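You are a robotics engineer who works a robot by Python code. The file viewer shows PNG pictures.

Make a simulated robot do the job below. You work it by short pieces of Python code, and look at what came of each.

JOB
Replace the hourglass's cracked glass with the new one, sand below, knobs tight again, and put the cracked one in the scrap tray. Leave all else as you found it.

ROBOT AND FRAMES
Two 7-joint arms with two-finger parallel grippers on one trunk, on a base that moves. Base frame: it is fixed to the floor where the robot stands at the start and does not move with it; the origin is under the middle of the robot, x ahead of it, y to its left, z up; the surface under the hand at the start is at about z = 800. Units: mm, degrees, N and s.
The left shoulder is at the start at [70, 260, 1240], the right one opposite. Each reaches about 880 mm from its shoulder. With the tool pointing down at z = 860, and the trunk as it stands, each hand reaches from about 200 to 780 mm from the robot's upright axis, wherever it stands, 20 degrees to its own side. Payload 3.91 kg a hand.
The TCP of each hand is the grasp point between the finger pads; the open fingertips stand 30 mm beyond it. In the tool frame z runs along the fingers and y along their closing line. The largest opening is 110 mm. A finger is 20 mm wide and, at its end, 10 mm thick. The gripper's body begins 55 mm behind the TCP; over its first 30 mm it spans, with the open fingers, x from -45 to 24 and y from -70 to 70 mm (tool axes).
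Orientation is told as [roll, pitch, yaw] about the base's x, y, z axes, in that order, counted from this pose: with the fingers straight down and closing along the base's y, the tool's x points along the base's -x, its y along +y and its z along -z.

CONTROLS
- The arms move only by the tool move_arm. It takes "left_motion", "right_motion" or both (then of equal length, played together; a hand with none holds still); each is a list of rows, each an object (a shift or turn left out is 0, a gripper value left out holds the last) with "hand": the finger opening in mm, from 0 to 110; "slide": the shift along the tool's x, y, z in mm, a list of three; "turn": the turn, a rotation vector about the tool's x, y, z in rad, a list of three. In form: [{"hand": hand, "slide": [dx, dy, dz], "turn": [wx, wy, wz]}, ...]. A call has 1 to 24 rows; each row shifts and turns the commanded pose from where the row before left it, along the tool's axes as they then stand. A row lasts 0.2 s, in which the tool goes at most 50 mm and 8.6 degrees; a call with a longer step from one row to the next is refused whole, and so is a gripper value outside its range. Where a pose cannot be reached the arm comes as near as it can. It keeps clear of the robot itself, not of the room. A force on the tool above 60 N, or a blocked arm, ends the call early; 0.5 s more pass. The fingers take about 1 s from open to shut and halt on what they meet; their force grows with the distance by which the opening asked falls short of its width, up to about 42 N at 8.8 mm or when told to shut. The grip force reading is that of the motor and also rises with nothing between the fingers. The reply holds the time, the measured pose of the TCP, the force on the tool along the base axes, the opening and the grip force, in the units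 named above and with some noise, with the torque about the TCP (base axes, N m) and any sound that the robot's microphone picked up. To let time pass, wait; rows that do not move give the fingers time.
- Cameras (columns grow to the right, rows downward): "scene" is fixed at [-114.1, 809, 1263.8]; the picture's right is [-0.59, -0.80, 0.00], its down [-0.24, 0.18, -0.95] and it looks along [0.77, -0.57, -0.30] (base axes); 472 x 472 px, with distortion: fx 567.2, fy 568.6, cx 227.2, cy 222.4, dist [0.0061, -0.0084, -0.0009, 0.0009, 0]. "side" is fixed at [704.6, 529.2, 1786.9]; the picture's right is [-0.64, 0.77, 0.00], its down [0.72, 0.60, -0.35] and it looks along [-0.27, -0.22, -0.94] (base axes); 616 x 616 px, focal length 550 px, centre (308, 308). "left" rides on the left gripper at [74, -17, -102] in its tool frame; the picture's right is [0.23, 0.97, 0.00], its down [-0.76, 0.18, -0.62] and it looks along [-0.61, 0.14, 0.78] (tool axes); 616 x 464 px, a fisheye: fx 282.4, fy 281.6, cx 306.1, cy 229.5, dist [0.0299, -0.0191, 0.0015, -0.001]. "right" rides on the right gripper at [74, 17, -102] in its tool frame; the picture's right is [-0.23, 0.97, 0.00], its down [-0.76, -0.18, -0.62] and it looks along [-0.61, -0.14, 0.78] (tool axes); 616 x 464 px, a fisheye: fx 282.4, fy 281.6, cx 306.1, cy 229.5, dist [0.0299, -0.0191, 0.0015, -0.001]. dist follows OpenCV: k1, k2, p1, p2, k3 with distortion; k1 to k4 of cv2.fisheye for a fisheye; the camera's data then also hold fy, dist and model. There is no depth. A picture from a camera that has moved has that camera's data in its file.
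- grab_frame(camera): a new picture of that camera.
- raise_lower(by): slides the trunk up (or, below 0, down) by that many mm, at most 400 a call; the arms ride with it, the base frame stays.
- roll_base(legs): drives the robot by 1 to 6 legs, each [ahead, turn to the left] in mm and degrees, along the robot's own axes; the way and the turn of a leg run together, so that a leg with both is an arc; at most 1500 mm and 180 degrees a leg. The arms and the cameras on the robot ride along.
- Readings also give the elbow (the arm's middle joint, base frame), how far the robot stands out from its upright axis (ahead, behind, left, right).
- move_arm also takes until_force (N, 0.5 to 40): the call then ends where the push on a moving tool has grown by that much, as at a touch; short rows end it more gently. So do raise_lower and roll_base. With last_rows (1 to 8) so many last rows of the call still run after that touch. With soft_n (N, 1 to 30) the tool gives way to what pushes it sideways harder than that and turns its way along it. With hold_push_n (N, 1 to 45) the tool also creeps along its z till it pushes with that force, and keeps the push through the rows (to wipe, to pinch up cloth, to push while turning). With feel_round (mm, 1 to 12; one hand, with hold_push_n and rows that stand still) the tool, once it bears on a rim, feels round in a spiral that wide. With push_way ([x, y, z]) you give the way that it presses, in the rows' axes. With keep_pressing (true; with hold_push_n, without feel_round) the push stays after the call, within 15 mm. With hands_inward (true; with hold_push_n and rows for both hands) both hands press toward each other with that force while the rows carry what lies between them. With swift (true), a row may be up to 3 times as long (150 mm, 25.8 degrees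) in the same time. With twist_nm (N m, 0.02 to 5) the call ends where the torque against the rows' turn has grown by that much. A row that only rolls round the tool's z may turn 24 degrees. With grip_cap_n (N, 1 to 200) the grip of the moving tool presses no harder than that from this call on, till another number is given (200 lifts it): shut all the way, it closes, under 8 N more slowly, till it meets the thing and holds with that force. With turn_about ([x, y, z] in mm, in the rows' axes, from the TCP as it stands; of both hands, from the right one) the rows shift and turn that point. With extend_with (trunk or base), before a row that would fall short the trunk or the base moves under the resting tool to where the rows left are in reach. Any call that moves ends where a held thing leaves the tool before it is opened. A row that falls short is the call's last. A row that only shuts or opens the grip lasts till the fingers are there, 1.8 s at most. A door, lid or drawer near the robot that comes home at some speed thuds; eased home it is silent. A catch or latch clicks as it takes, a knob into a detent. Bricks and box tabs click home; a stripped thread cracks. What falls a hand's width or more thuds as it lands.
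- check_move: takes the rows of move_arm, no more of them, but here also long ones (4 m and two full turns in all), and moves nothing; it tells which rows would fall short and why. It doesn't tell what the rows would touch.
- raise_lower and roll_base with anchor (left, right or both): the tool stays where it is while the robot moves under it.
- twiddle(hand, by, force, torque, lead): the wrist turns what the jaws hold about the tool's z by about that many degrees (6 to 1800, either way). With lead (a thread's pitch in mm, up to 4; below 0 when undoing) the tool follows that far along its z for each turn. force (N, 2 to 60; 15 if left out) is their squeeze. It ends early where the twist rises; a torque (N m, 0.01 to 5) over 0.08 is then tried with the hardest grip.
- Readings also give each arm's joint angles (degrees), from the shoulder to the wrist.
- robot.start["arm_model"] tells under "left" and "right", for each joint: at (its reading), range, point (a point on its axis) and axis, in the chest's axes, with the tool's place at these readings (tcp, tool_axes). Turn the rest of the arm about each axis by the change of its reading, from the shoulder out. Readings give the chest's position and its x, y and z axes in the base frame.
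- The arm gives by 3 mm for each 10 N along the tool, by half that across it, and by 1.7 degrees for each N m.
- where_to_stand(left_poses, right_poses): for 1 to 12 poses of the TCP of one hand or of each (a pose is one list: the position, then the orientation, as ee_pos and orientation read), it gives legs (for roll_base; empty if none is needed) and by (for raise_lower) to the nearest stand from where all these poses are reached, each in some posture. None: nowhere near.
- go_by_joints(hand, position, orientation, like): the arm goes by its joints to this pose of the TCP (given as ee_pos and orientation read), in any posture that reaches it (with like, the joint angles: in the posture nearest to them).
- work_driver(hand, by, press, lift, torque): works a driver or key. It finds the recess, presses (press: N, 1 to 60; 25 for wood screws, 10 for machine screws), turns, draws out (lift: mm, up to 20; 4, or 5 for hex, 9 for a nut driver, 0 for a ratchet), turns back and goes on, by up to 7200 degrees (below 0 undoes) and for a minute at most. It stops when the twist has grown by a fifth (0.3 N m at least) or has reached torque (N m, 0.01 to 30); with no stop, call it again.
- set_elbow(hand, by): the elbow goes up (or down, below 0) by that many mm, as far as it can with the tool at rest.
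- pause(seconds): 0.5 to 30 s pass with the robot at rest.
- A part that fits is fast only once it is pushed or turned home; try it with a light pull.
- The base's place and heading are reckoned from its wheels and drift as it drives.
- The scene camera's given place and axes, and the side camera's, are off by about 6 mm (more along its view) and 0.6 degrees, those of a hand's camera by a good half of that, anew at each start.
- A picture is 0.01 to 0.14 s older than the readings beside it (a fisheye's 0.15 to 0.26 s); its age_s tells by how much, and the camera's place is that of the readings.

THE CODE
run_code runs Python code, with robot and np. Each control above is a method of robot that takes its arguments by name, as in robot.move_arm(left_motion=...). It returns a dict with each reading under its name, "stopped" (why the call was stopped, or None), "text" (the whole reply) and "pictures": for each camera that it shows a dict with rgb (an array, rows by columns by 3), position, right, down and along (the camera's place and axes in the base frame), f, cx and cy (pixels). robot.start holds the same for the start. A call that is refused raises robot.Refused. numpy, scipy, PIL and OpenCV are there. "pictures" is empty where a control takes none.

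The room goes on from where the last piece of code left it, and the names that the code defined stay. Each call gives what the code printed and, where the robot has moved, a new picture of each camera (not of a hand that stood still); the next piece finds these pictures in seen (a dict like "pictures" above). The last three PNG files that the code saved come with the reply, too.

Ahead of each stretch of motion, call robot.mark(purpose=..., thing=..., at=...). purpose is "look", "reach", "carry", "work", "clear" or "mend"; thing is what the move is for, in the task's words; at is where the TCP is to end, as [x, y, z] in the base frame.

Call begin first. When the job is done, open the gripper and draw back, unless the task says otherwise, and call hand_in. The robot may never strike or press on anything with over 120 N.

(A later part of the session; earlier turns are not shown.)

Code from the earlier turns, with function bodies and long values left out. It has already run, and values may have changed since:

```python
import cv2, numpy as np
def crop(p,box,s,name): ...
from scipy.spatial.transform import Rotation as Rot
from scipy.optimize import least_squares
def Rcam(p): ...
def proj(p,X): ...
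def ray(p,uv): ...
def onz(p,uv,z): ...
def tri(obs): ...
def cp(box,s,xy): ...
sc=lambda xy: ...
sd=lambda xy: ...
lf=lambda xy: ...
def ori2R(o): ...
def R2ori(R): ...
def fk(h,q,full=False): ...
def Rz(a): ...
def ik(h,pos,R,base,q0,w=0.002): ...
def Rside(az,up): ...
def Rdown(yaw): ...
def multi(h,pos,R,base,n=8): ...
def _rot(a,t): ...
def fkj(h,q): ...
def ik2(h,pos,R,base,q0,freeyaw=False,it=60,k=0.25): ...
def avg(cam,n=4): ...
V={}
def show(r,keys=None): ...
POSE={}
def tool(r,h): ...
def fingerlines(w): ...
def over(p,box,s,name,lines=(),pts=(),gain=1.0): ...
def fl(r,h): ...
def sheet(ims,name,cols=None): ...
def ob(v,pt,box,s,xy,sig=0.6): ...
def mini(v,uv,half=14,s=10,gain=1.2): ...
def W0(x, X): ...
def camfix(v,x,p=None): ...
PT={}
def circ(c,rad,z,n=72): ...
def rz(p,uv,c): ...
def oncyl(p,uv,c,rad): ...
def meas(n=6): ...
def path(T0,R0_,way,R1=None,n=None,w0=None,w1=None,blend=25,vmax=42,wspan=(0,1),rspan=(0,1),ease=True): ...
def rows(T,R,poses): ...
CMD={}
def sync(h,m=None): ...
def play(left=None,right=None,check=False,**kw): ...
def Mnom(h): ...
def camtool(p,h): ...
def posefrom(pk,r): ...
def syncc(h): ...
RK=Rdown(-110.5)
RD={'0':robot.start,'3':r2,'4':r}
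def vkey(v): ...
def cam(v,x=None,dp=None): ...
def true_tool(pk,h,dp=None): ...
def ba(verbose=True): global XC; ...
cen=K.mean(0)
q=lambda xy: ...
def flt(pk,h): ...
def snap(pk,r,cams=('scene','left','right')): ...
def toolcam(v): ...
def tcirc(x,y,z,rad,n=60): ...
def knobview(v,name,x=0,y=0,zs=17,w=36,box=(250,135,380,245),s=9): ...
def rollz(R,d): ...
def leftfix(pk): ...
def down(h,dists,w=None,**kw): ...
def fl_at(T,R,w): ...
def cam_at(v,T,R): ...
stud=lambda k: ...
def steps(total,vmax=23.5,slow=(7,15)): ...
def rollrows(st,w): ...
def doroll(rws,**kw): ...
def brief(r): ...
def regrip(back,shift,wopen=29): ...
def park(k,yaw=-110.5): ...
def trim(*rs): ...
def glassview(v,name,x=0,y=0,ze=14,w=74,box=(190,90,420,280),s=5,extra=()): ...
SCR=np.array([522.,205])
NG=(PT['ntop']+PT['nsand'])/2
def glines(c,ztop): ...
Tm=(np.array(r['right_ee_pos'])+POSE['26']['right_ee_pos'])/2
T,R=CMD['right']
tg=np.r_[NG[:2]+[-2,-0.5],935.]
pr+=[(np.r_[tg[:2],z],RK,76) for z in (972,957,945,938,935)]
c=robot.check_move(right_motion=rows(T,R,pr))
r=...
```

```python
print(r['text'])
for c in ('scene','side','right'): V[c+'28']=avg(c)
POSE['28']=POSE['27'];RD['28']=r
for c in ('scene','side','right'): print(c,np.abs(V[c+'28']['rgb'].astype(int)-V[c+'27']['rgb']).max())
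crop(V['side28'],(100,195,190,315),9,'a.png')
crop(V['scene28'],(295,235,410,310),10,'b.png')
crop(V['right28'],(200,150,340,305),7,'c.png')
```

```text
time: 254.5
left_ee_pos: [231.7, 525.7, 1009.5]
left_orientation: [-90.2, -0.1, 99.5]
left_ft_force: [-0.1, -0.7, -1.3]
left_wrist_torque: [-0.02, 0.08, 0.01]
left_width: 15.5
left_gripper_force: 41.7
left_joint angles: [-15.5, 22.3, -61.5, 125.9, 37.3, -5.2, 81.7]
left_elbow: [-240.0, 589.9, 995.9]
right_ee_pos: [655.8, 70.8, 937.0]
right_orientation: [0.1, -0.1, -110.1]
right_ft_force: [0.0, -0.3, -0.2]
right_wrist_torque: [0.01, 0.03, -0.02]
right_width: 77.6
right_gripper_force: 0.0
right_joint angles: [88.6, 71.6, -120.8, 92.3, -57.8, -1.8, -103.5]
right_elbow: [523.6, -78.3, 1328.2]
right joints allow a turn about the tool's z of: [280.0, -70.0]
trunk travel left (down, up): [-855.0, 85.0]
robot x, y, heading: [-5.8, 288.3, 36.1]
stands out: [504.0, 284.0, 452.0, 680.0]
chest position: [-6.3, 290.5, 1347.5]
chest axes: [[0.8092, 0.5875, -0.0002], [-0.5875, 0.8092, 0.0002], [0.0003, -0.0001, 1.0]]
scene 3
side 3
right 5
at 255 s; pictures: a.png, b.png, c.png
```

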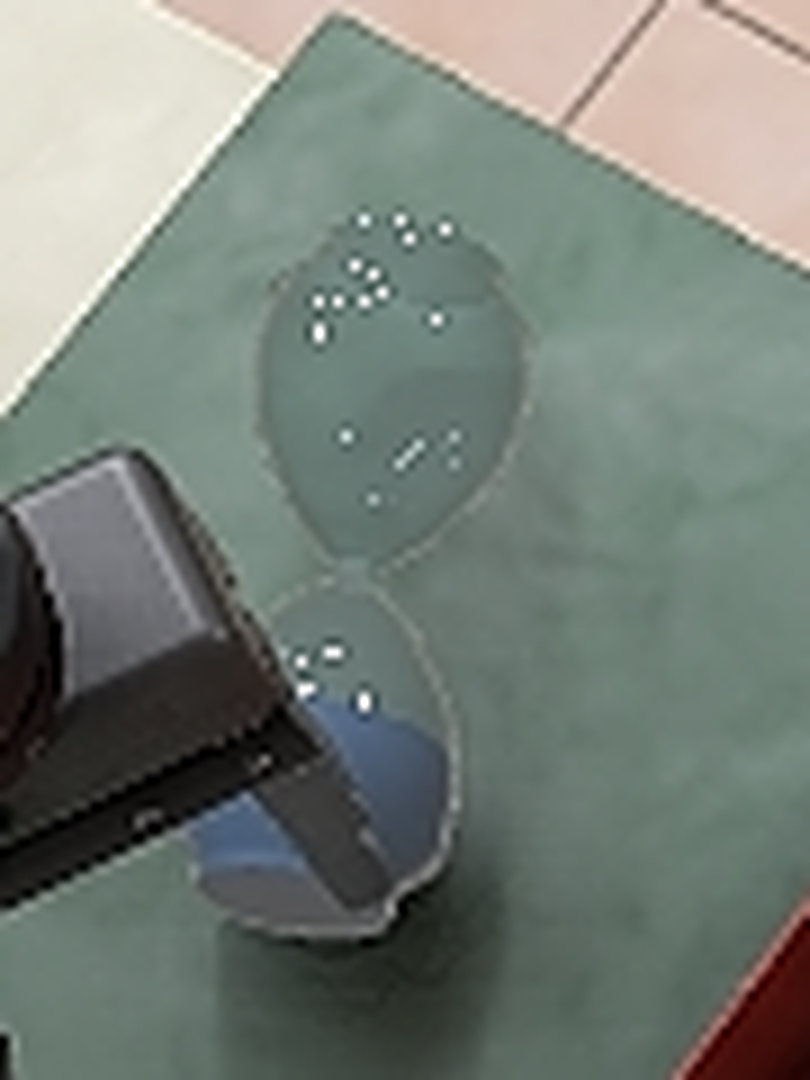

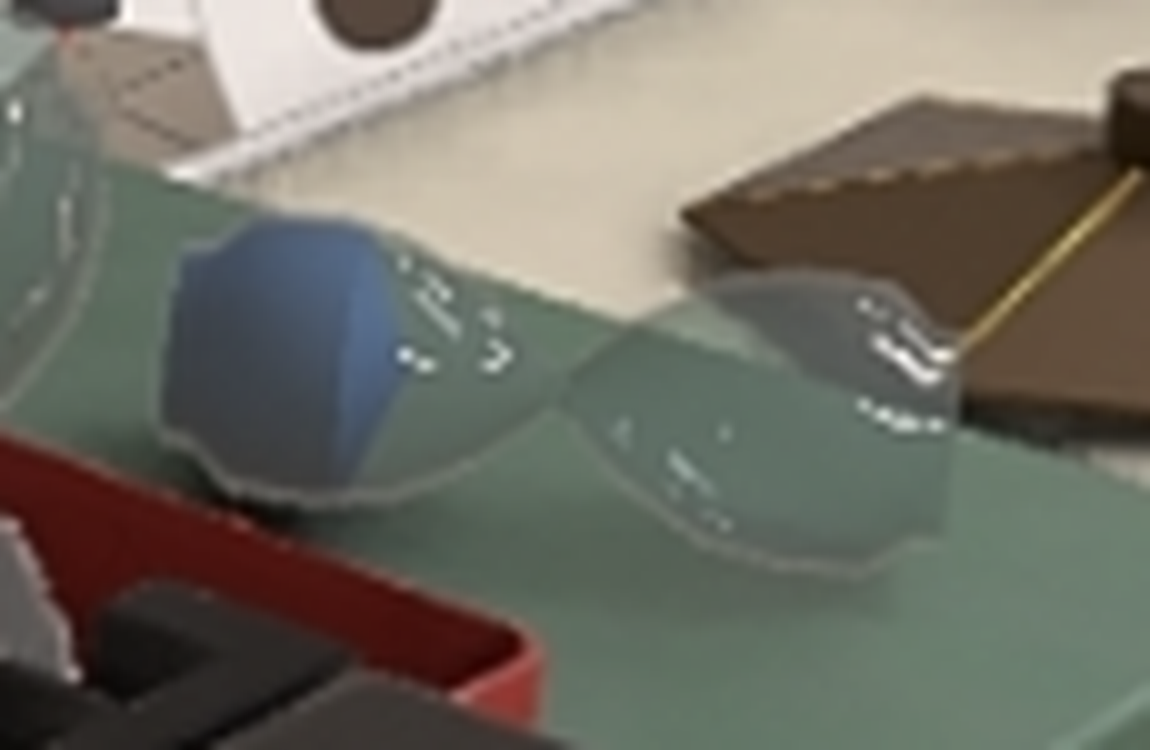

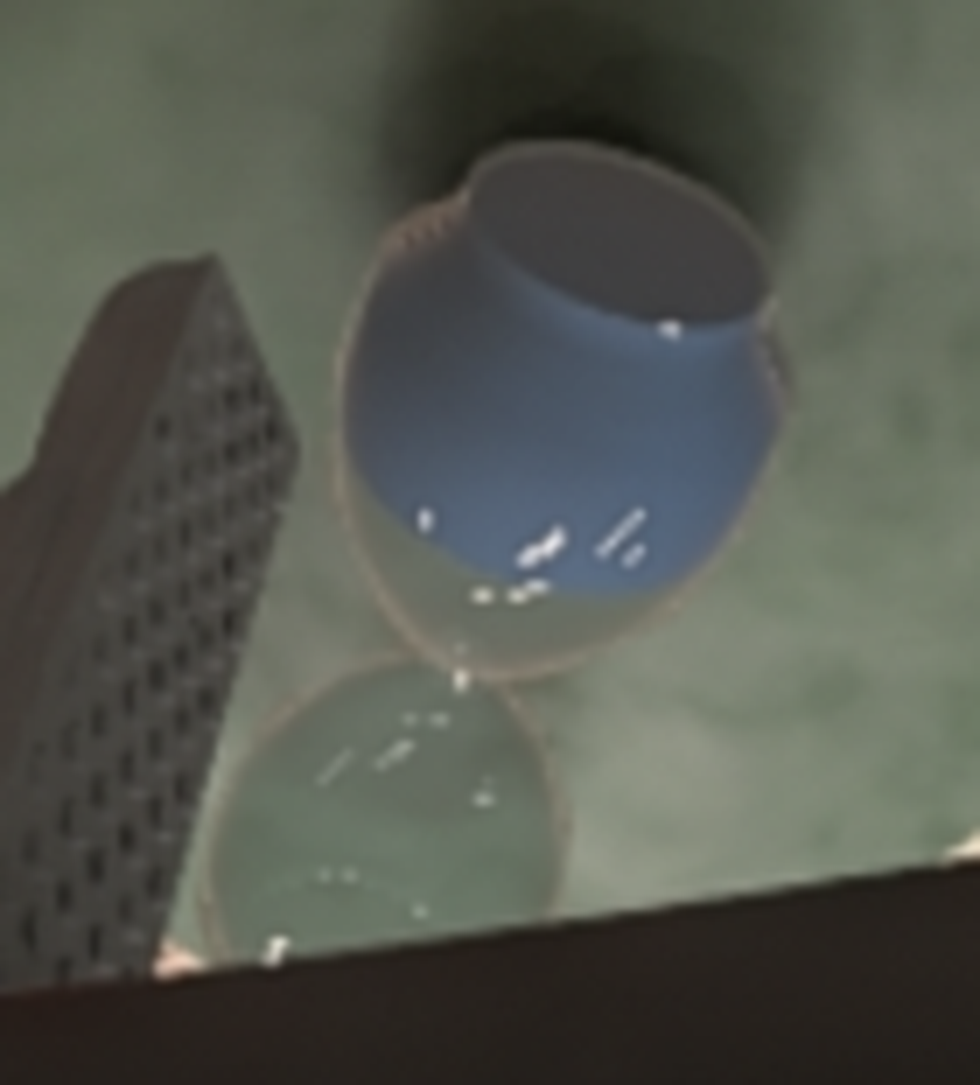

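```python
T27=(np.array(r['right_ee_pos'])+POSE['27']['right_ee_pos'])/2;R27=tool(POSE['27'],'right')[1]
Cs={'side':cam('side28'),'scene':cam('scene28'),'right':cam_at('right28',T27,R27)}
o_w=[('side',cp((100,195),9,(353,570))),('scene',cp((295,235),10,(560,392))),('right',cp((200,150),7,(465,665)))]
o_s=[('side',cp((100,195),9,(293,900))),('scene',cp((295,235),10,(172,345))),('right',cp((200,150),7,(617,232)))]
o_e=[('side',cp((100,195),9,(403,258))),('scene',cp((295,235),10,(950,440)))]
for o in (o_s,o_w,o_e):print(tri([(Cs[a],b) for a,b in o]))
PROF=np.array([[0,19.8],[4.5,19.8],[10,24.3],[22,28.2],[28,28.6],[35,28.2],[48,23.6],[60,15.5],[69,6.8],[74,3]])
def rings(W,a,n=48,ss=(0,10,22,35,48,60)):
    "W: waist, a: unit axis toward the sand end"
    e1=np.cross(a,[0.3,0.1,1]) if abs(a[2])<0.9 else np.cross(a,[1,0,0]);e1/=np.linalg.norm(e1);e2=np.cross(a,e1);t=np.linspace(0,2*np.pi,n)[:,None]
    return [W+sg*(74-s)*a+np.interp(s,*PROF.T)*(np.cos(t)*e1+np.sin(t)*e2) for sg in (1,-1) for s in ss]
def f(x):
    W=np.array([x[0],x[1],x[3]]);a=np.array([np.cos(x[2]),np.sin(x[2]),0]);out=[(x[3]-829.2)/0.7]
    for o,s in ((o_s,74),(o_w,0),(o_e,-74)):
        for c,uv in o:out+=list((proj(Cs[c],W+s*a)[0]-uv)/0.8)
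    return out
s=least_squares(f,[590,0,0.8,829]);print(s.x,np.degrees(s.x[2]),np.round(s.fun,1))
GW=np.array([s.x[0],s.x[1],s.x[3]]);GA=np.array([np.cos(s.x[2]),np.sin(s.x[2]),0])
over(Cs['side'],(100,195,190,315),8,'a.png',rings(GW,GA));over(Cs['scene'],(295,235,410,310),9,'b.png',rings(GW,GA));over(Cs['right'],(200,150,340,305),6,'c.png',rings(GW,GA));
```

```text
(array([621.96,  45.75, 829.38]), [array([-0.1, -0. ]), array([ 0.8, -0.4]), array([-0.2, -2.3])])
(array([562.37,   0.08, 828.85]), [array([-0.3,  0.1]), array([ 0.5, -0.3]), array([-0.6, -1. ])])
(array([503.99, -44.69, 828.6 ]), [array([0.1, 0.7]), array([ 0.6, -0.3])])
[562.51  -0.16   0.65 829.26] 37.22732567450429 [ 0.1 -0.4 -0.7  1.8 -0.5  0.1 -1.3 -0.6  0.   0.7 -0.6 -0.4 -0.9  0.1  0.4  1.1 -0.7]
at 255 s; pictures: a.png, b.png, c.png
```

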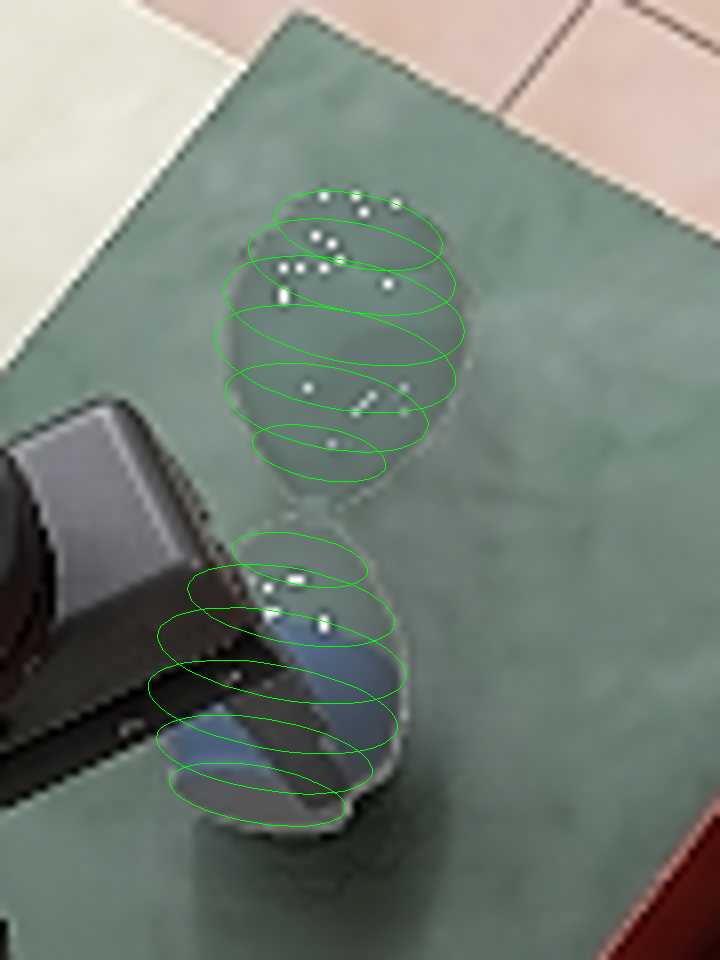

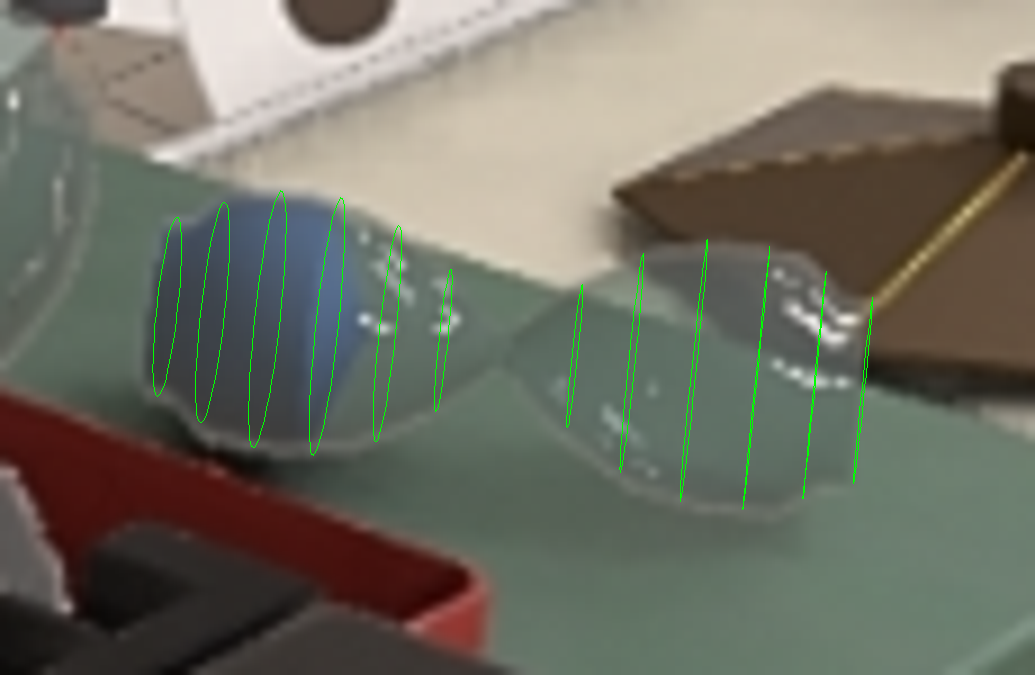

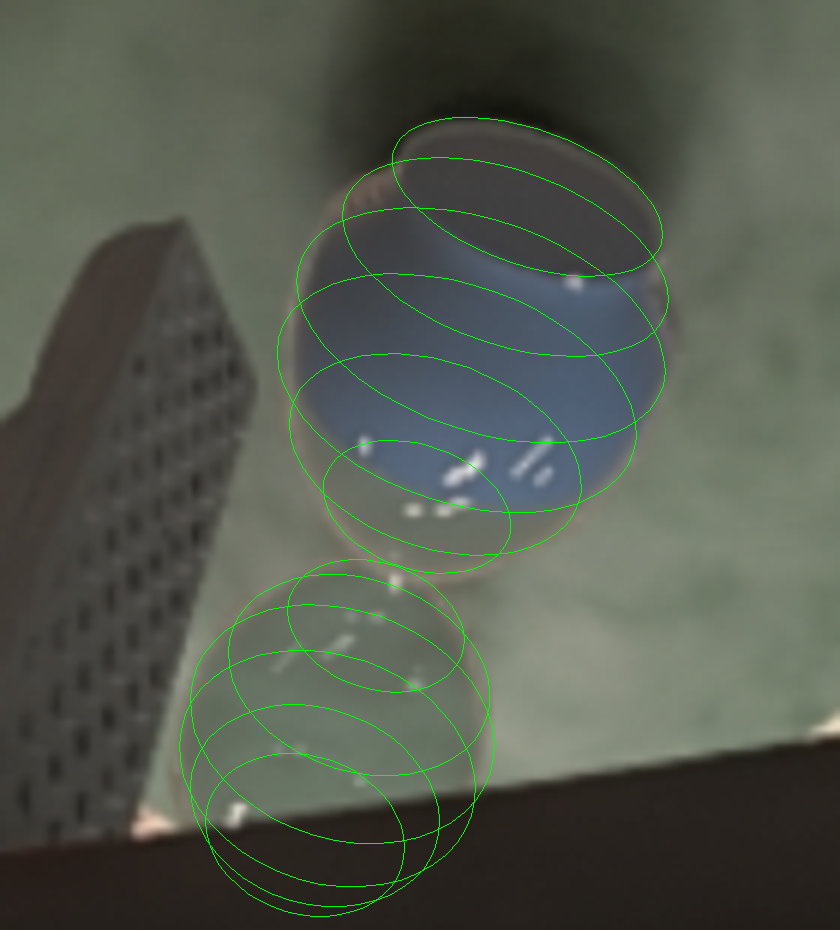

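```python
ZT=800.6
up=np.array([0,0,1.]);EQ=GW-46*GA
def Rtilt(ang):
    "tool pointing ang degrees below the direction GA (90 = straight down), camera side toward GA/up"
    a=np.radians(ang);z=np.cos(a)*GA-np.sin(a)*up;x=np.sin(a)*GA+np.cos(a)*up;return np.c_[x,np.cross(z,x),z]
ss=np.linspace(0,74,149);rr=np.interp(ss,*PROF.T);dd=120-ss   # distance from the gripped equator
def arc(ths):
    out=[];fine=np.radians(np.linspace(0,90,361));H=[np.max(dd*np.sin(t)+rr*np.cos(t)) for t in fine]
    X=np.r_[0,np.cumsum(np.array(H[:-1])*np.diff(fine))]   # rolling without slip
    return [(np.interp(np.radians(t),fine,X),np.interp(np.radians(t),fine,H)) for t in ths]
ths=np.linspace(0,90,7);print(np.round(arc(ths),1))
base=(-6.3,290.5,36,1347.5)
for PHI in (35,45,55):
    print('phi',PHI);q=np.array(r['right_joint angles'])
    for t,(x,h) in zip(ths,arc(ths)):
        E=np.r_[EQ[:2]+x*GA[:2],ZT+h];Rt=Rtilt(PHI+t);q,e,m,pts,_=ik2('right',E-14*Rt[:,2],Rt,base,q);print('  ',t,E.round(),q.round(),round(e,1),round(m),pts[3].round(),pts[5].round())
```

```text
[[  0.   28.6]
 [ 10.6  52.6]
 [ 27.5  77.1]
 [ 50.6  98.9]
 [ 78.6 113.8]
 [109.5 121. ]
 [141.2 120. ]]
phi 35
   0.0 [526. -28. 829.] [  -8.   74.  -92.   90.   65.   -6. -105.] 0.0 19 [ 397. -179. 1217.] [ 393. -129.  946.]
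   15.0 [534. -22. 853.] [  -6.   87.  -83.  105.   40.  -13. -103.] 0.0 39 [ 423. -184. 1294.] [ 430. -101. 1009.]
   30.0 [548. -11. 878.] [  1.  94. -72. 113.   6. -18. -92.] 0.0 31 [ 434. -181. 1347.] [ 479.  -63. 1063.]
   45.0 [566.   3. 899.] [ 10.  92. -56. 111. -36. -15. -79.] 0.0 33 [ 442. -174. 1338.] [ 538.  -19. 1100.]
   60.0 [588.  20. 914.] [ 40.  80. -64. 100. -73. -10. -74.] 0.0 11 [ 476. -135. 1285.] [ 603.   30. 1118.]
   75.0 [613.  38. 922.] [  81.   66. -112.   83.  -78.    5.  -74.] 0.0 6 [ 543.  -43. 1306.] [ 669.   80. 1113.]
   90.0 [638.  57. 921.] [  82.   44. -133.   54.  -83.   29.  -86.] 0.0 1 [ 577.   89. 1288.] [ 731.  128. 1088.]
phi 45
   0.0 [526. -28. 829.] [   2.   80.  -99.   98.   53.  -11. -104.] 0.0 31 [ 419. -177. 1254.] [ 411. -115.  973.]
   15.0 [534. -22. 853.] [  4.  90. -84. 109.  21. -17. -98.] 0.0 35 [ 430. -183. 1320.] [ 453.  -83. 1030.]
   30.0 [548. -11. 878.] [ 11.  93. -69. 112. -17. -17. -85.] 0.0 32 [ 436. -179. 1343.] [ 506.  -43. 1075.]
   45.0 [566.   3. 899.] [ 23.  86. -57. 106. -59. -13. -76.] 0.0 25 [ 454. -161. 1304.] [ 566.    3. 1103.]
   60.0 [588.  20. 914.] [ 67.  74. -95.  93. -78.  -3. -73.] 0.0 6 [ 511.  -94. 1293.] [ 630.   52. 1111.]
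   75.0 [613.  38. 922.] [  84.   56. -125.   72.  -80.   16.  -77.] 0.0 4 [ 566.   15. 1306.] [ 694.  100. 1098.]
   90.0 [638.  57. 921.] [  78.   28. -147.   36.  -84.   61.  -98.] 134.4 0 [ 564.  185. 1249.] [ 747.  196. 1072.]
phi 55
   0.0 [526. -28. 829.] [  12.   85. -101.  103.   35.  -15. -100.] 0.0 41 [ 429. -178. 1286.] [433. -99. 996.]
   15.0 [534. -22. 853.] [ 13.  92. -83. 110.  -1. -18. -91.] 0.0 34 [ 433. -181. 1329.] [ 479.  -64. 1045.]
   30.0 [548. -11. 878.] [ 21.  89. -67. 109. -40. -15. -79.] 0.0 35 [ 444. -172. 1321.] [ 534.  -22. 1081.]
   45.0 [566.   3. 899.] [ 45.  80. -74.  99. -73.  -9. -74.] 0.0 11 [ 480. -132. 1285.] [ 594.   24. 1100.]
   60.0 [588.  20. 914.] [  80.   65. -115.   84.  -79.    7.  -73.] 0.0 5 [ 543.  -43. 1303.] [ 657.   72. 1099.]
   75.0 [613.  38. 922.] [  82.   45. -136.   58.  -84.   30.  -85.] 0.0 0 [ 576.   82. 1286.] [ 717.  118. 1078.]
   90.0 [638.  57. 921.] [  91.   20. -147.   55.  -70.   80.  -93.] 373.6 0 [ 563.  241. 1325.] [ 721.  332. 1126.]
at 255 s; pictures: none, as the robot has not moved
```

```python
sync('right',r);T,R=CMD['right']
def chain(PHI,back=0.0,n=12):
    Rg=Rtilt(PHI);G=EQ-14*Rg[:,2];out=[(np.r_[T[:2]-[20,15],965],R,None),(np.r_[EQ[:2]+20*GA[:2],965],Rtilt(65),None),(G-60*Rg[:,2]+[0,0,55],Rg,None),(G-55*Rg[:,2],Rg,None),(G,Rg,None)]
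    ths=np.linspace(0,90,n+1)[1:]
    for t,(x,h) in zip(ths,arc(ths)):
        E=np.r_[EQ[:2]+x*(1-back)*GA[:2],ZT+h];Rt=Rtilt(PHI+t);out.append((E-14*Rt[:,2],Rt,None))
    out.append((E+14*up,Rtilt(90),None));out.append((E+90*up,Rtilt(90),None))
    return out
for PHI in (25,30,35):
    for back in (0,0.5):
        print(PHI,back,robot.check_move(right_motion=rows(T,R,chain(PHI,back)))['text'])
for k in (0,0.25):
    q=np.array(r['right_joint angles']);print('k',k)
    for Tp,Rp,_ in chain(28):
        q,e,m,pts,_=ik2('right',Tp,Rp,base,q,k=k);print('  ',Tp.round(),q.round(),round(e,1),round(m),pts[3].round())
```

```text
25 0 every row is in reach
25 0.5 every row is in reach
30 0 every row is in reach
30 0.5 every row is in reach
35 0 every row is in reach
35 0.5 every row is in reach
k 0
   [636.  56. 965.] [  93.   77. -120.   99.  -63.   -4. -103.] 0.0 21 [ 507. -107. 1338.]
   [542. -16. 965.] [  91.  112. -126.  122.  -33.  -18.  -94.] 0.0 21 [ 321. -239. 1327.]
   [474. -68. 919.] [ 112.  147. -147.  106.   -8.   18. -139.] 13.5 0 [ 110. -219. 1206.]
   [477. -65. 862.] [ 122.  147. -147.   96.  -15.   20. -147.] 59.3 0 [ 134. -202. 1160.]
   [516. -35. 836.] [ 132.  147. -147.   92.  -21.   16. -151.] 72.2 0 [ 163. -181. 1120.]
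   [520. -32. 849.] [ 130.  147. -147.   98.  -24.    5. -146.] 33.8 0 [ 156. -186. 1128.]
   [526. -28. 863.] [ 129.  146. -147.  103.  -29.   -5. -140.] 0.0 0 [ 160. -191. 1135.]
   [533. -22. 876.] [ 129.  140. -146.  108.  -35.  -13. -131.] 0.0 1 [ 189. -205. 1153.]
   [542. -16. 890.] [ 129.  133. -146.  111.  -42.  -20. -120.] 0.0 1 [ 230. -215. 1173.]
   [552.  -8. 902.] [ 133.  127. -147.  112.  -53.  -24. -109.] 0.3 0 [ 276. -214. 1185.]
   [563.   0. 913.] [ 148.  127. -147.  110.  -77.  -29. -100.] 1.8 0 [ 312. -185. 1151.]
   [575.   9. 922.] [ 157.  121. -147.  107.  -84.  -28.  -90.] 89.9 0 [ 363. -176. 1173.]
   [588.  19. 928.] [ 108.   82. -147.  106.  -49.   -9.  -71.] 0.0 0 [ 481. -138. 1343.]
   [602.  30. 933.] [ 106.   73. -147.  101.  -53.   -1.  -67.] 0.0 0 [ 517.  -93. 1356.]
   [616.  40. 935.] [ 103.   65. -147.   93.  -56.    9.  -65.] 0.0 0 [ 545.  -45. 1361.]
   [630.  51. 935.] [  98.   56. -147.   84.  -59.   18.  -66.] 0.0 0 [ 565.    7. 1355.]
   [644.  61. 933.] [  93.   48. -147.   71.  -65.   29.  -71.] 0.0 0 [ 578.   61. 1334.]
   [638.  57. 935.] [ 102.   71. -142.   97.  -50.   -1.  -68.] 0.0 5 [ 525.  -81. 1353.]
   [ 638.   57. 1011.] [ 117.   76. -140.  103.  -65.    1.  -67.] 0.0 7 [ 505. -108. 1376.]
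k 0.25
   [636.  56. 965.] [  78.   78. -100.   99.  -69.   -6. -104.] 0.0 15 [ 501. -113. 1320.]
   [542. -16. 965.] [  46.  105. -101.  122.  -11.  -17.  -91.] 0.0 22 [ 379. -213. 1391.]
   [474. -68. 919.] [ -32.   79.  -79.   99.   82.    1. -111.] 0.0 2 [ 380. -204. 1259.]
   [477. -65. 862.] [ -36.   70.  -65.   89.   72.    4. -109.] 0.0 12 [ 343. -207. 1216.]
   [516. -35. 836.] [ -29.   68.  -63.   85.   63.    3. -108.] 0.0 21 [ 350. -194. 1195.]
   [520. -32. 849.] [ -24.   76.  -70.   94.   58.   -4. -108.] 0.0 26 [ 384. -193. 1234.]
   [526. -28. 863.] [ -17.   83.  -75.  102.   50.  -10. -106.] 0.0 34 [ 409. -189. 1271.]
   [533. -22. 876.] [ -12.   89.  -75.  107.   38.  -14. -103.] 0.0 37 [ 425. -185. 1307.]
   [542. -16. 890.] [ -7.  93. -72. 112.  22. -17. -97.] 0.0 32 [ 433. -181. 1338.]
   [552.  -8. 902.] [ -2.  96. -66. 114.   3. -18. -90.] 0.0 30 [ 437. -178. 1356.]
   [563.   0. 913.] [  3.  95. -58. 113. -19. -17. -83.] 0.0 31 [ 439. -177. 1355.]
   [575.   9. 922.] [  8.  91. -49. 111. -42. -15. -78.] 0.0 33 [ 444. -172. 1333.]
   [588.  19. 928.] [ 21.  84. -48. 105. -63. -13. -76.] 0.0 21 [ 457. -157. 1296.]
   [602.  30. 933.] [ 49.  78. -72.  98. -74.  -9. -74.] 0.0 10 [ 487. -124. 1286.]
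   [616.  40. 935.] [  73.   72. -100.   90.  -77.   -1.  -73.] 0.0 7 [ 523.  -79. 1300.]
   [630.  51. 935.] [  83.   62. -116.   79.  -78.    8.  -75.] 0.0 6 [ 552.  -25. 1309.]
   [644.  61. 933.] [  84.   52. -125.   66.  -80.   19.  -80.] 0.0 4 [ 571.   39. 1303.]
   [638.  57. 935.] [ 71.  76. -98.  95. -64.  -7. -74.] 0.0 20 [ 506. -105. 1305.]
   [ 638.   57. 1011.] [ 83.  80. -97. 101. -77.  -4. -70.] 0.0 7 [ 496. -120. 1333.]
at 255 s; pictures: scene, side
```

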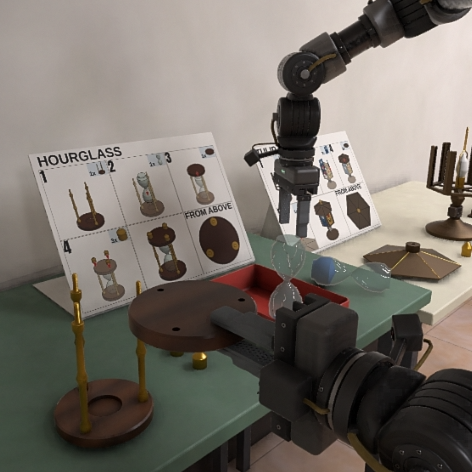

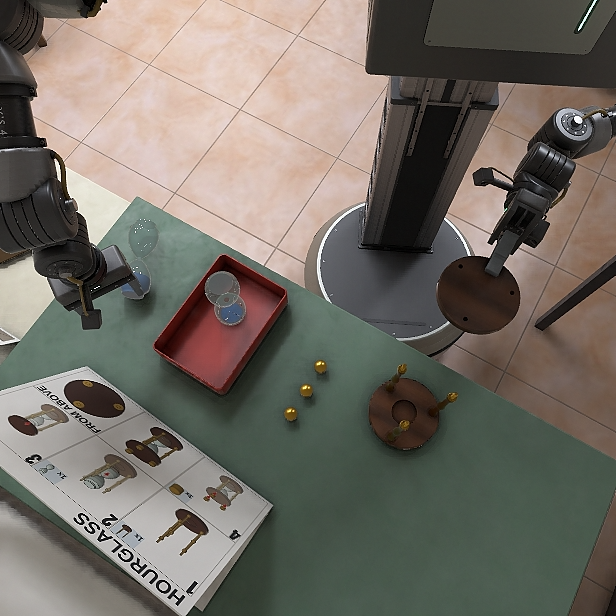

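```python
PHI=30;Rg=Rtilt(PHI);G=EQ-14*Rg[:,2]
P1=G-62*Rg[:,2]+[0,0,45]
pr=path(T,R,[np.r_[T[:2]-[22,17],965],np.r_[EQ[:2],960],P1],Rg,n=24,blend=[18,50],w1=84,rspan=(0.03,1))
print([np.round(x[0]).tolist() for x in pr])
robot.mark(purpose='mend',thing='new glass (tipped over)',at=[float(x) for x in G])
r=play(right=pr);print(r['text']);print(P1,R2ori(Rg))
snap('29',r,('scene','right','side'))
```

```text
[[654.0, 70.0, 939.0], [651.0, 67.0, 943.0], [646.0, 63.0, 950.0], [639.0, 58.0, 958.0], [630.0, 51.0, 963.0], [621.0, 44.0, 964.0], [611.0, 37.0, 964.0], [602.0, 29.0, 964.0], [592.0, 22.0, 963.0], [583.0, 15.0, 963.0], [573.0, 8.0, 962.0], [564.0, 1.0, 962.0], [554.0, -7.0, 961.0], [545.0, -14.0, 959.0], [535.0, -21.0, 956.0], [526.0, -28.0, 952.0], [517.0, -34.0, 948.0], [509.0, -41.0, 943.0], [501.0, -47.0, 937.0], [493.0, -53.0, 930.0], [485.0, -59.0, 923.0], [479.0, -63.0, 918.0], [475.0, -66.0, 914.0], [473.0, -68.0, 912.0]]
time: 261.0
left_ee_pos: [231.6, 525.6, 1009.6]
left_orientation: [-90.2, -0.1, 99.4]
left_ft_force: [-0.3, -0.7, -1.8]
left_wrist_torque: [0.0, 0.07, -0.01]
left_width: 15.5
left_gripper_force: 42.4
left_joint angles: [-15.5, 22.3, -61.5, 126.2, 37.3, -5.4, 81.5]
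left_elbow: [-240.1, 587.5, 994.0]
right_ee_pos: [474.2, -66.9, 911.7]
right_orientation: [-0.8, 60.0, -143.9]
right_ft_force: [0.3, 0.3, 0.6]
right_wrist_torque: [-0.01, -0.02, 0.02]
right_width: 83.6
right_gripper_force: 0.0
right_joint angles: [-17.7, 79.8, -95.4, 99.5, 83.5, -2.4, -109.5]
right_elbow: [392.4, -194.1, 1253.2]
right joints allow a turn about the tool's z of: [280.0, -60.0]
trunk travel left (down, up): [-855.0, 85.0]
robot x, y, heading: [-5.9, 288.4, 36.1]
stands out: [363.0, 284.0, 451.0, 692.0]
chest position: [-7.8, 289.9, 1345.9]
chest axes: [[0.8093, 0.5875, 0.0], [-0.5875, 0.8093, 0.0002], [0.0001, -0.0002, 1.0]]
[473.48 -67.8  912.26] [  -0.     60.   -142.77]
29 right cam-derived minus reading [ 0.96  0.11 -0.33]
at 261 s; pictures: scene, right, side
```

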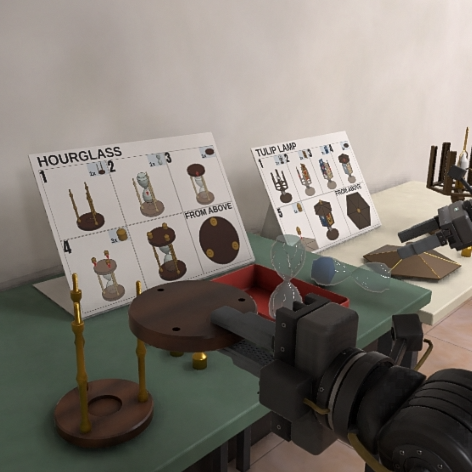

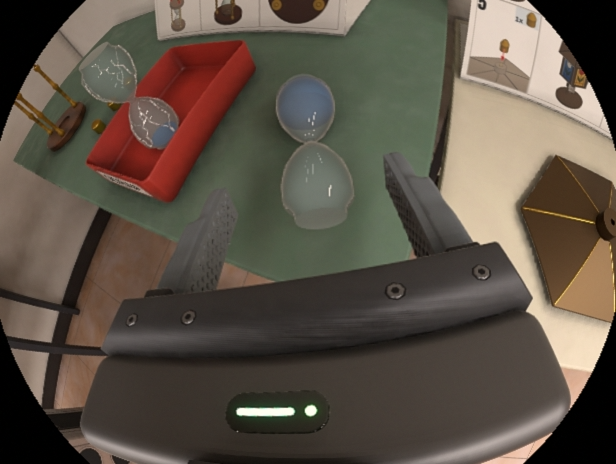

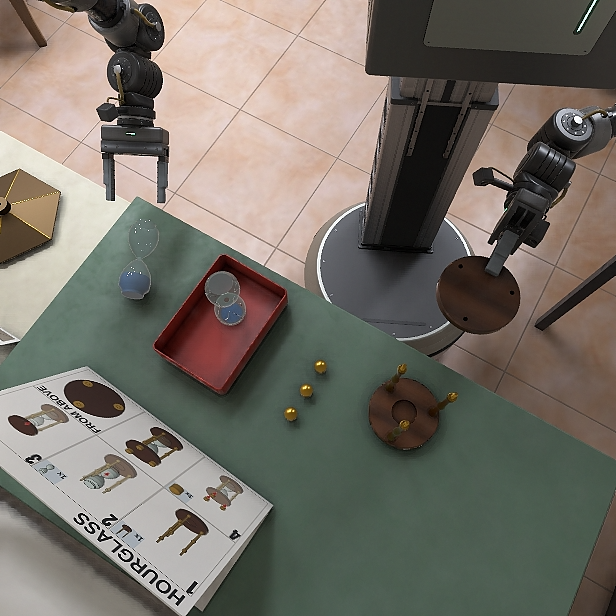

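```python
def midpose(pk,h='right'):
    Tc,Rc=tool(POSE[pk],h);Tr,Rr_=tool(RD[pk],h)
    return (Tc+Tr)/2,Rot.from_matrix([Rc,Rr_]).mean().as_matrix()
c29=cam_at('right29',*midpose('29'))
sheet([over(c29,(260,60,370,240),6,None,rings(GW,GA,ss=(0,22,35,60)),gain=1.2),over(c29,(260,60,370,240),6,None,gain=1.2)],'a.png')
```

```text
at 261 s; pictures: a.png
```

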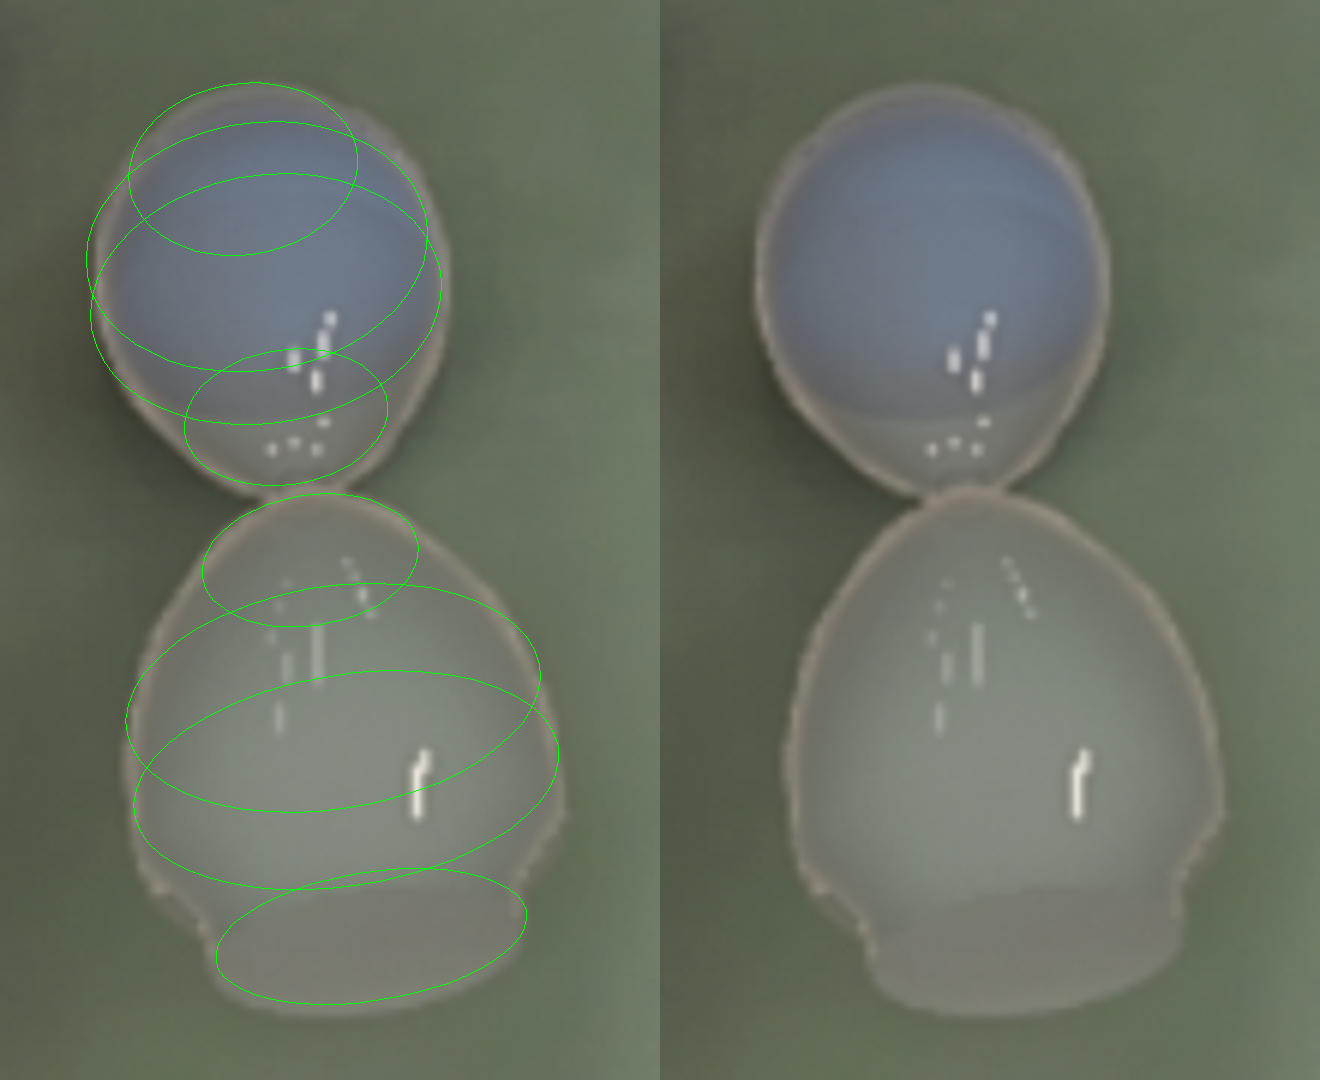

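```python
T,R=CMD['right'];G=EQ-0.8*GA-14*Rg[:,2]
pr=path(T,R,[G-38*Rg[:,2],G],Rg,n=14,blend=22,w1=78)
robot.mark(purpose='mend',thing='new glass (tipped over)',at=[float(x) for x in G])
r=play(right=pr,until_force=4);brief(r);print(G)
snap('30',r,('scene','right','side'))
c30=cam_at('right30',*midpose('30'));Tm,Rm=midpose('30')
over(toolcam('right30'),(200,30,420,280),4,'a.png',[(l-Tm)@Rm for l in rings(GW,GA,ss=(0,22,35,60))]+fingerlines(r['right_width']),gain=1.2)
over(cam('side30'),(95,170,190,315),7,'b.png',rings(GW,GA,ss=(0,28))+fl_at(Tm,Rm,78));
```

```text
265.5 None R [515.3, -35.1, 835.2] [-0.8, 60.1, -143.6] F [-0.3, -0.4, -0.5] M [-0.01, 0.01, 0.03] w 78.1 0.0 j [-18.6, 71.0, -78.1, 86.9, 66.9, -1.4, -105.9] | L [231.6, 525.8, 1009.6] [0.3, 0.0, -2.0] [0.0, 0.06, -0.03] []
[515.6  -35.8  836.26]
30 right cam-derived minus reading [0.95 0.4  0.17]
at 266 s; pictures: scene, right, side, a.png, b.png
```

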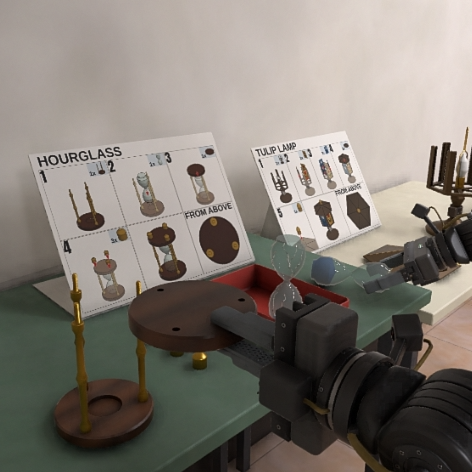

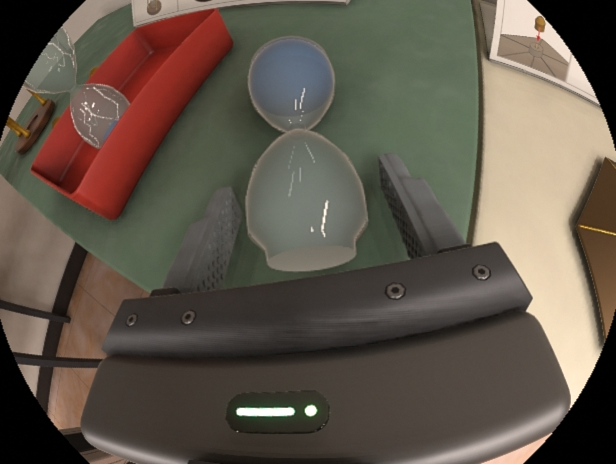

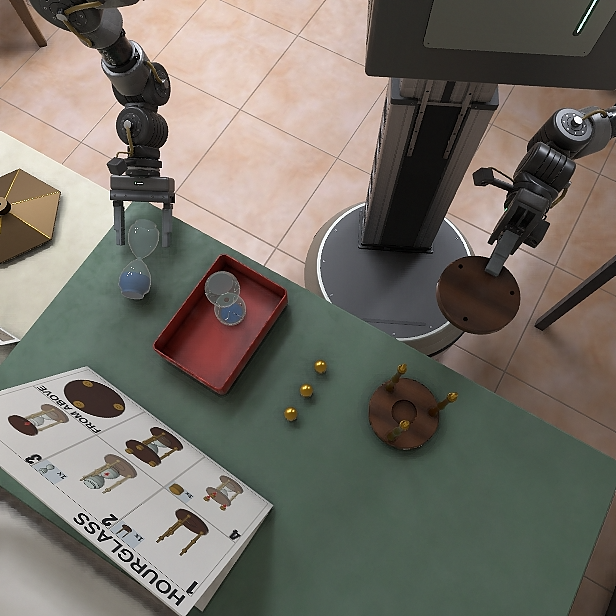

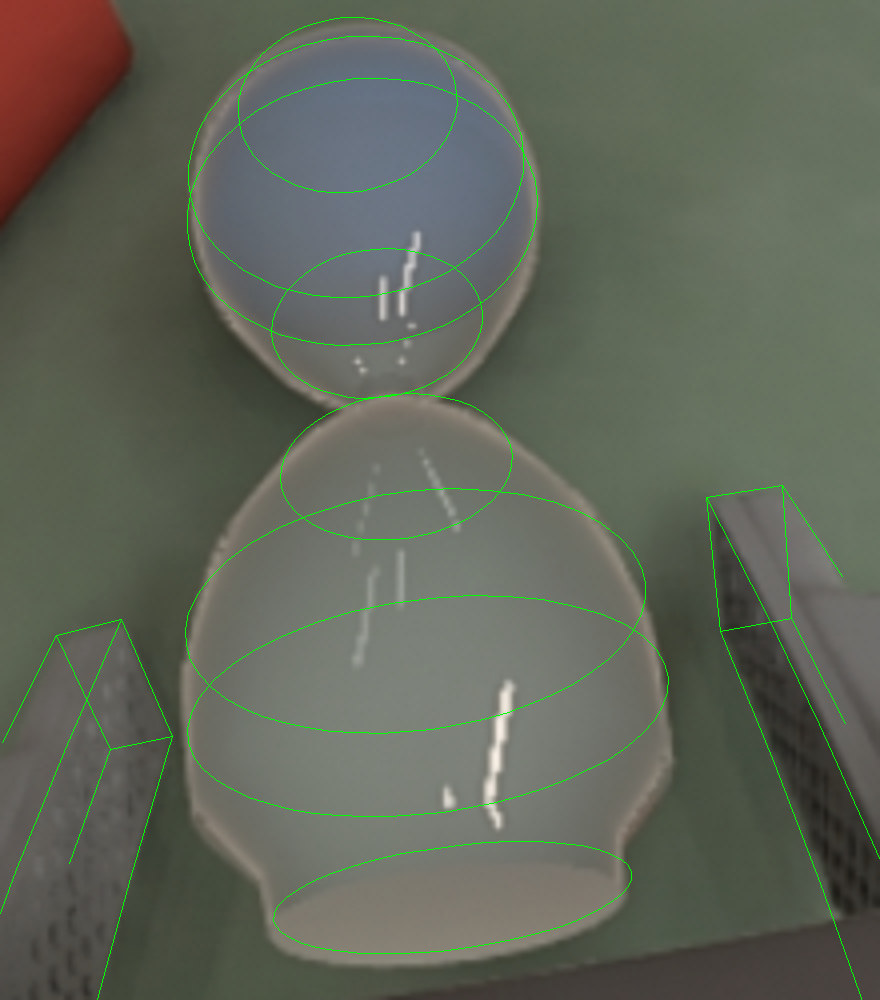

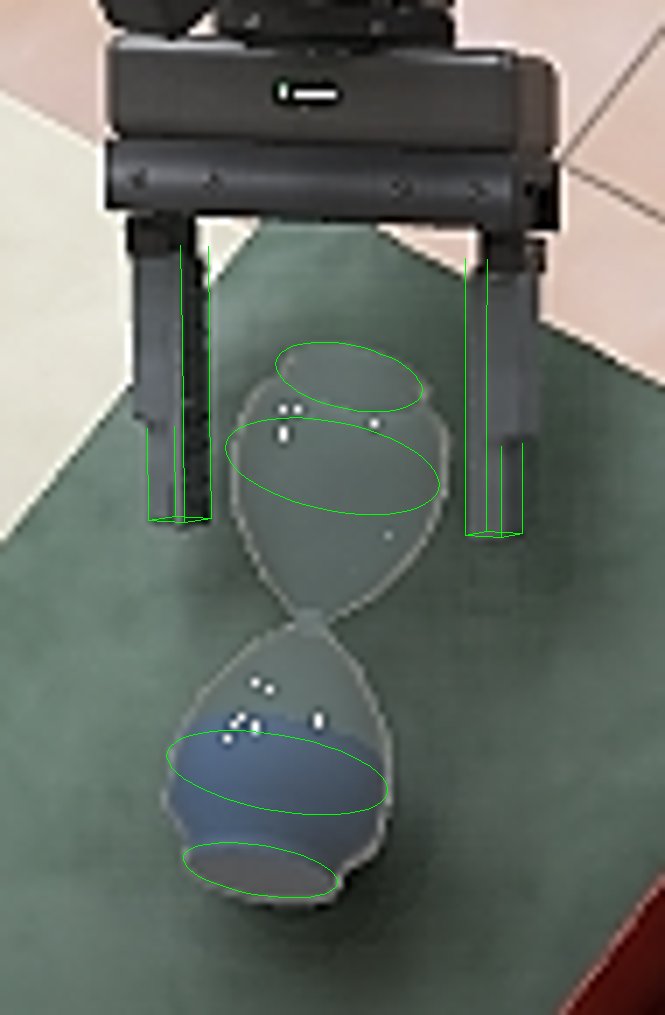

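```python
T,R=CMD['right']
r=play(right=[(T,R,66),(T,R,61),(T,R,0)],grip_cap_n=14);brief(r)
EQ0=T+14*R[:,2]
def arcposes(ths,lift=2.0):
    out=[]
    for t,(x,h) in zip(ths,arc(ths)):
        E=EQ0+x*GA+(h-28.6+lift*min(1,t/10))*up;Rt=Rtilt(PHI+t);out.append((E-14*Rt[:,2],Rt,0))
    return out
snap('31',r,('right',))
if 54<r['right_width']<59:
    ths=[1,3,6,9.5,13,16.5,20,23.5,27,30.5,34,37.5,41,43.5,45]
    pr=arcposes(ths)
    robot.mark(purpose='mend',thing='new glass: stand it upright',at=[float(x) for x in arcposes([90])[0][0]])
    r=play(right=pr);brief(r);print(pr[-1][0],R2ori(pr[-1][1]))
    snap('32',r,('scene','right','side'))
    aT=np.array([np.sin(np.radians(PHI)),0,np.cos(np.radians(PHI))])
    ring_t=rings(np.array([0,0,14.])+46*aT,aT,ss=(0,22,35,60))
    sheet([over(toolcam(v),(230,20,390,280),4,None,ring_t,gain=1.2) for v in('right31','right32')],'a.png')
```

```text
267.7 None R [515.1, -34.6, 835.2] [-1.0, 59.9, -143.7] F [-1.3, 0.4, 0.3] M [0.0, 0.03, 0.02] w 56.9 12.5 j [-18.6, 71.1, -78.1, 86.9, 66.8, -1.3, -105.9] | L [231.4, 525.8, 1009.6] [-0.1, 0.2, -0.7] [-0.03, 0.05, 0.03] []
31 right cam-derived minus reading [0.95 0.42 0.27]
271.2 None R [563.8, 1.5, 914.5] [-0.4, 15.2, -142.9] F [0.1, 0.1, -1.1] M [-0.01, 0.06, 0.01] w 56.9 12.1 j [1.8, 95.0, -53.9, 113.1, -23.5, -15.8, -80.8] | L [231.8, 525.6, 1009.5] [-1.0, -0.2, -1.4] [-0.02, 0.07, 0.02] []
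[562.65  -0.05 915.04] [   0.     15.   -142.77]
32 right cam-derived minus reading [ 0.15  0.11 -0.31]
at 271 s; pictures: scene, right, side, a.png
```

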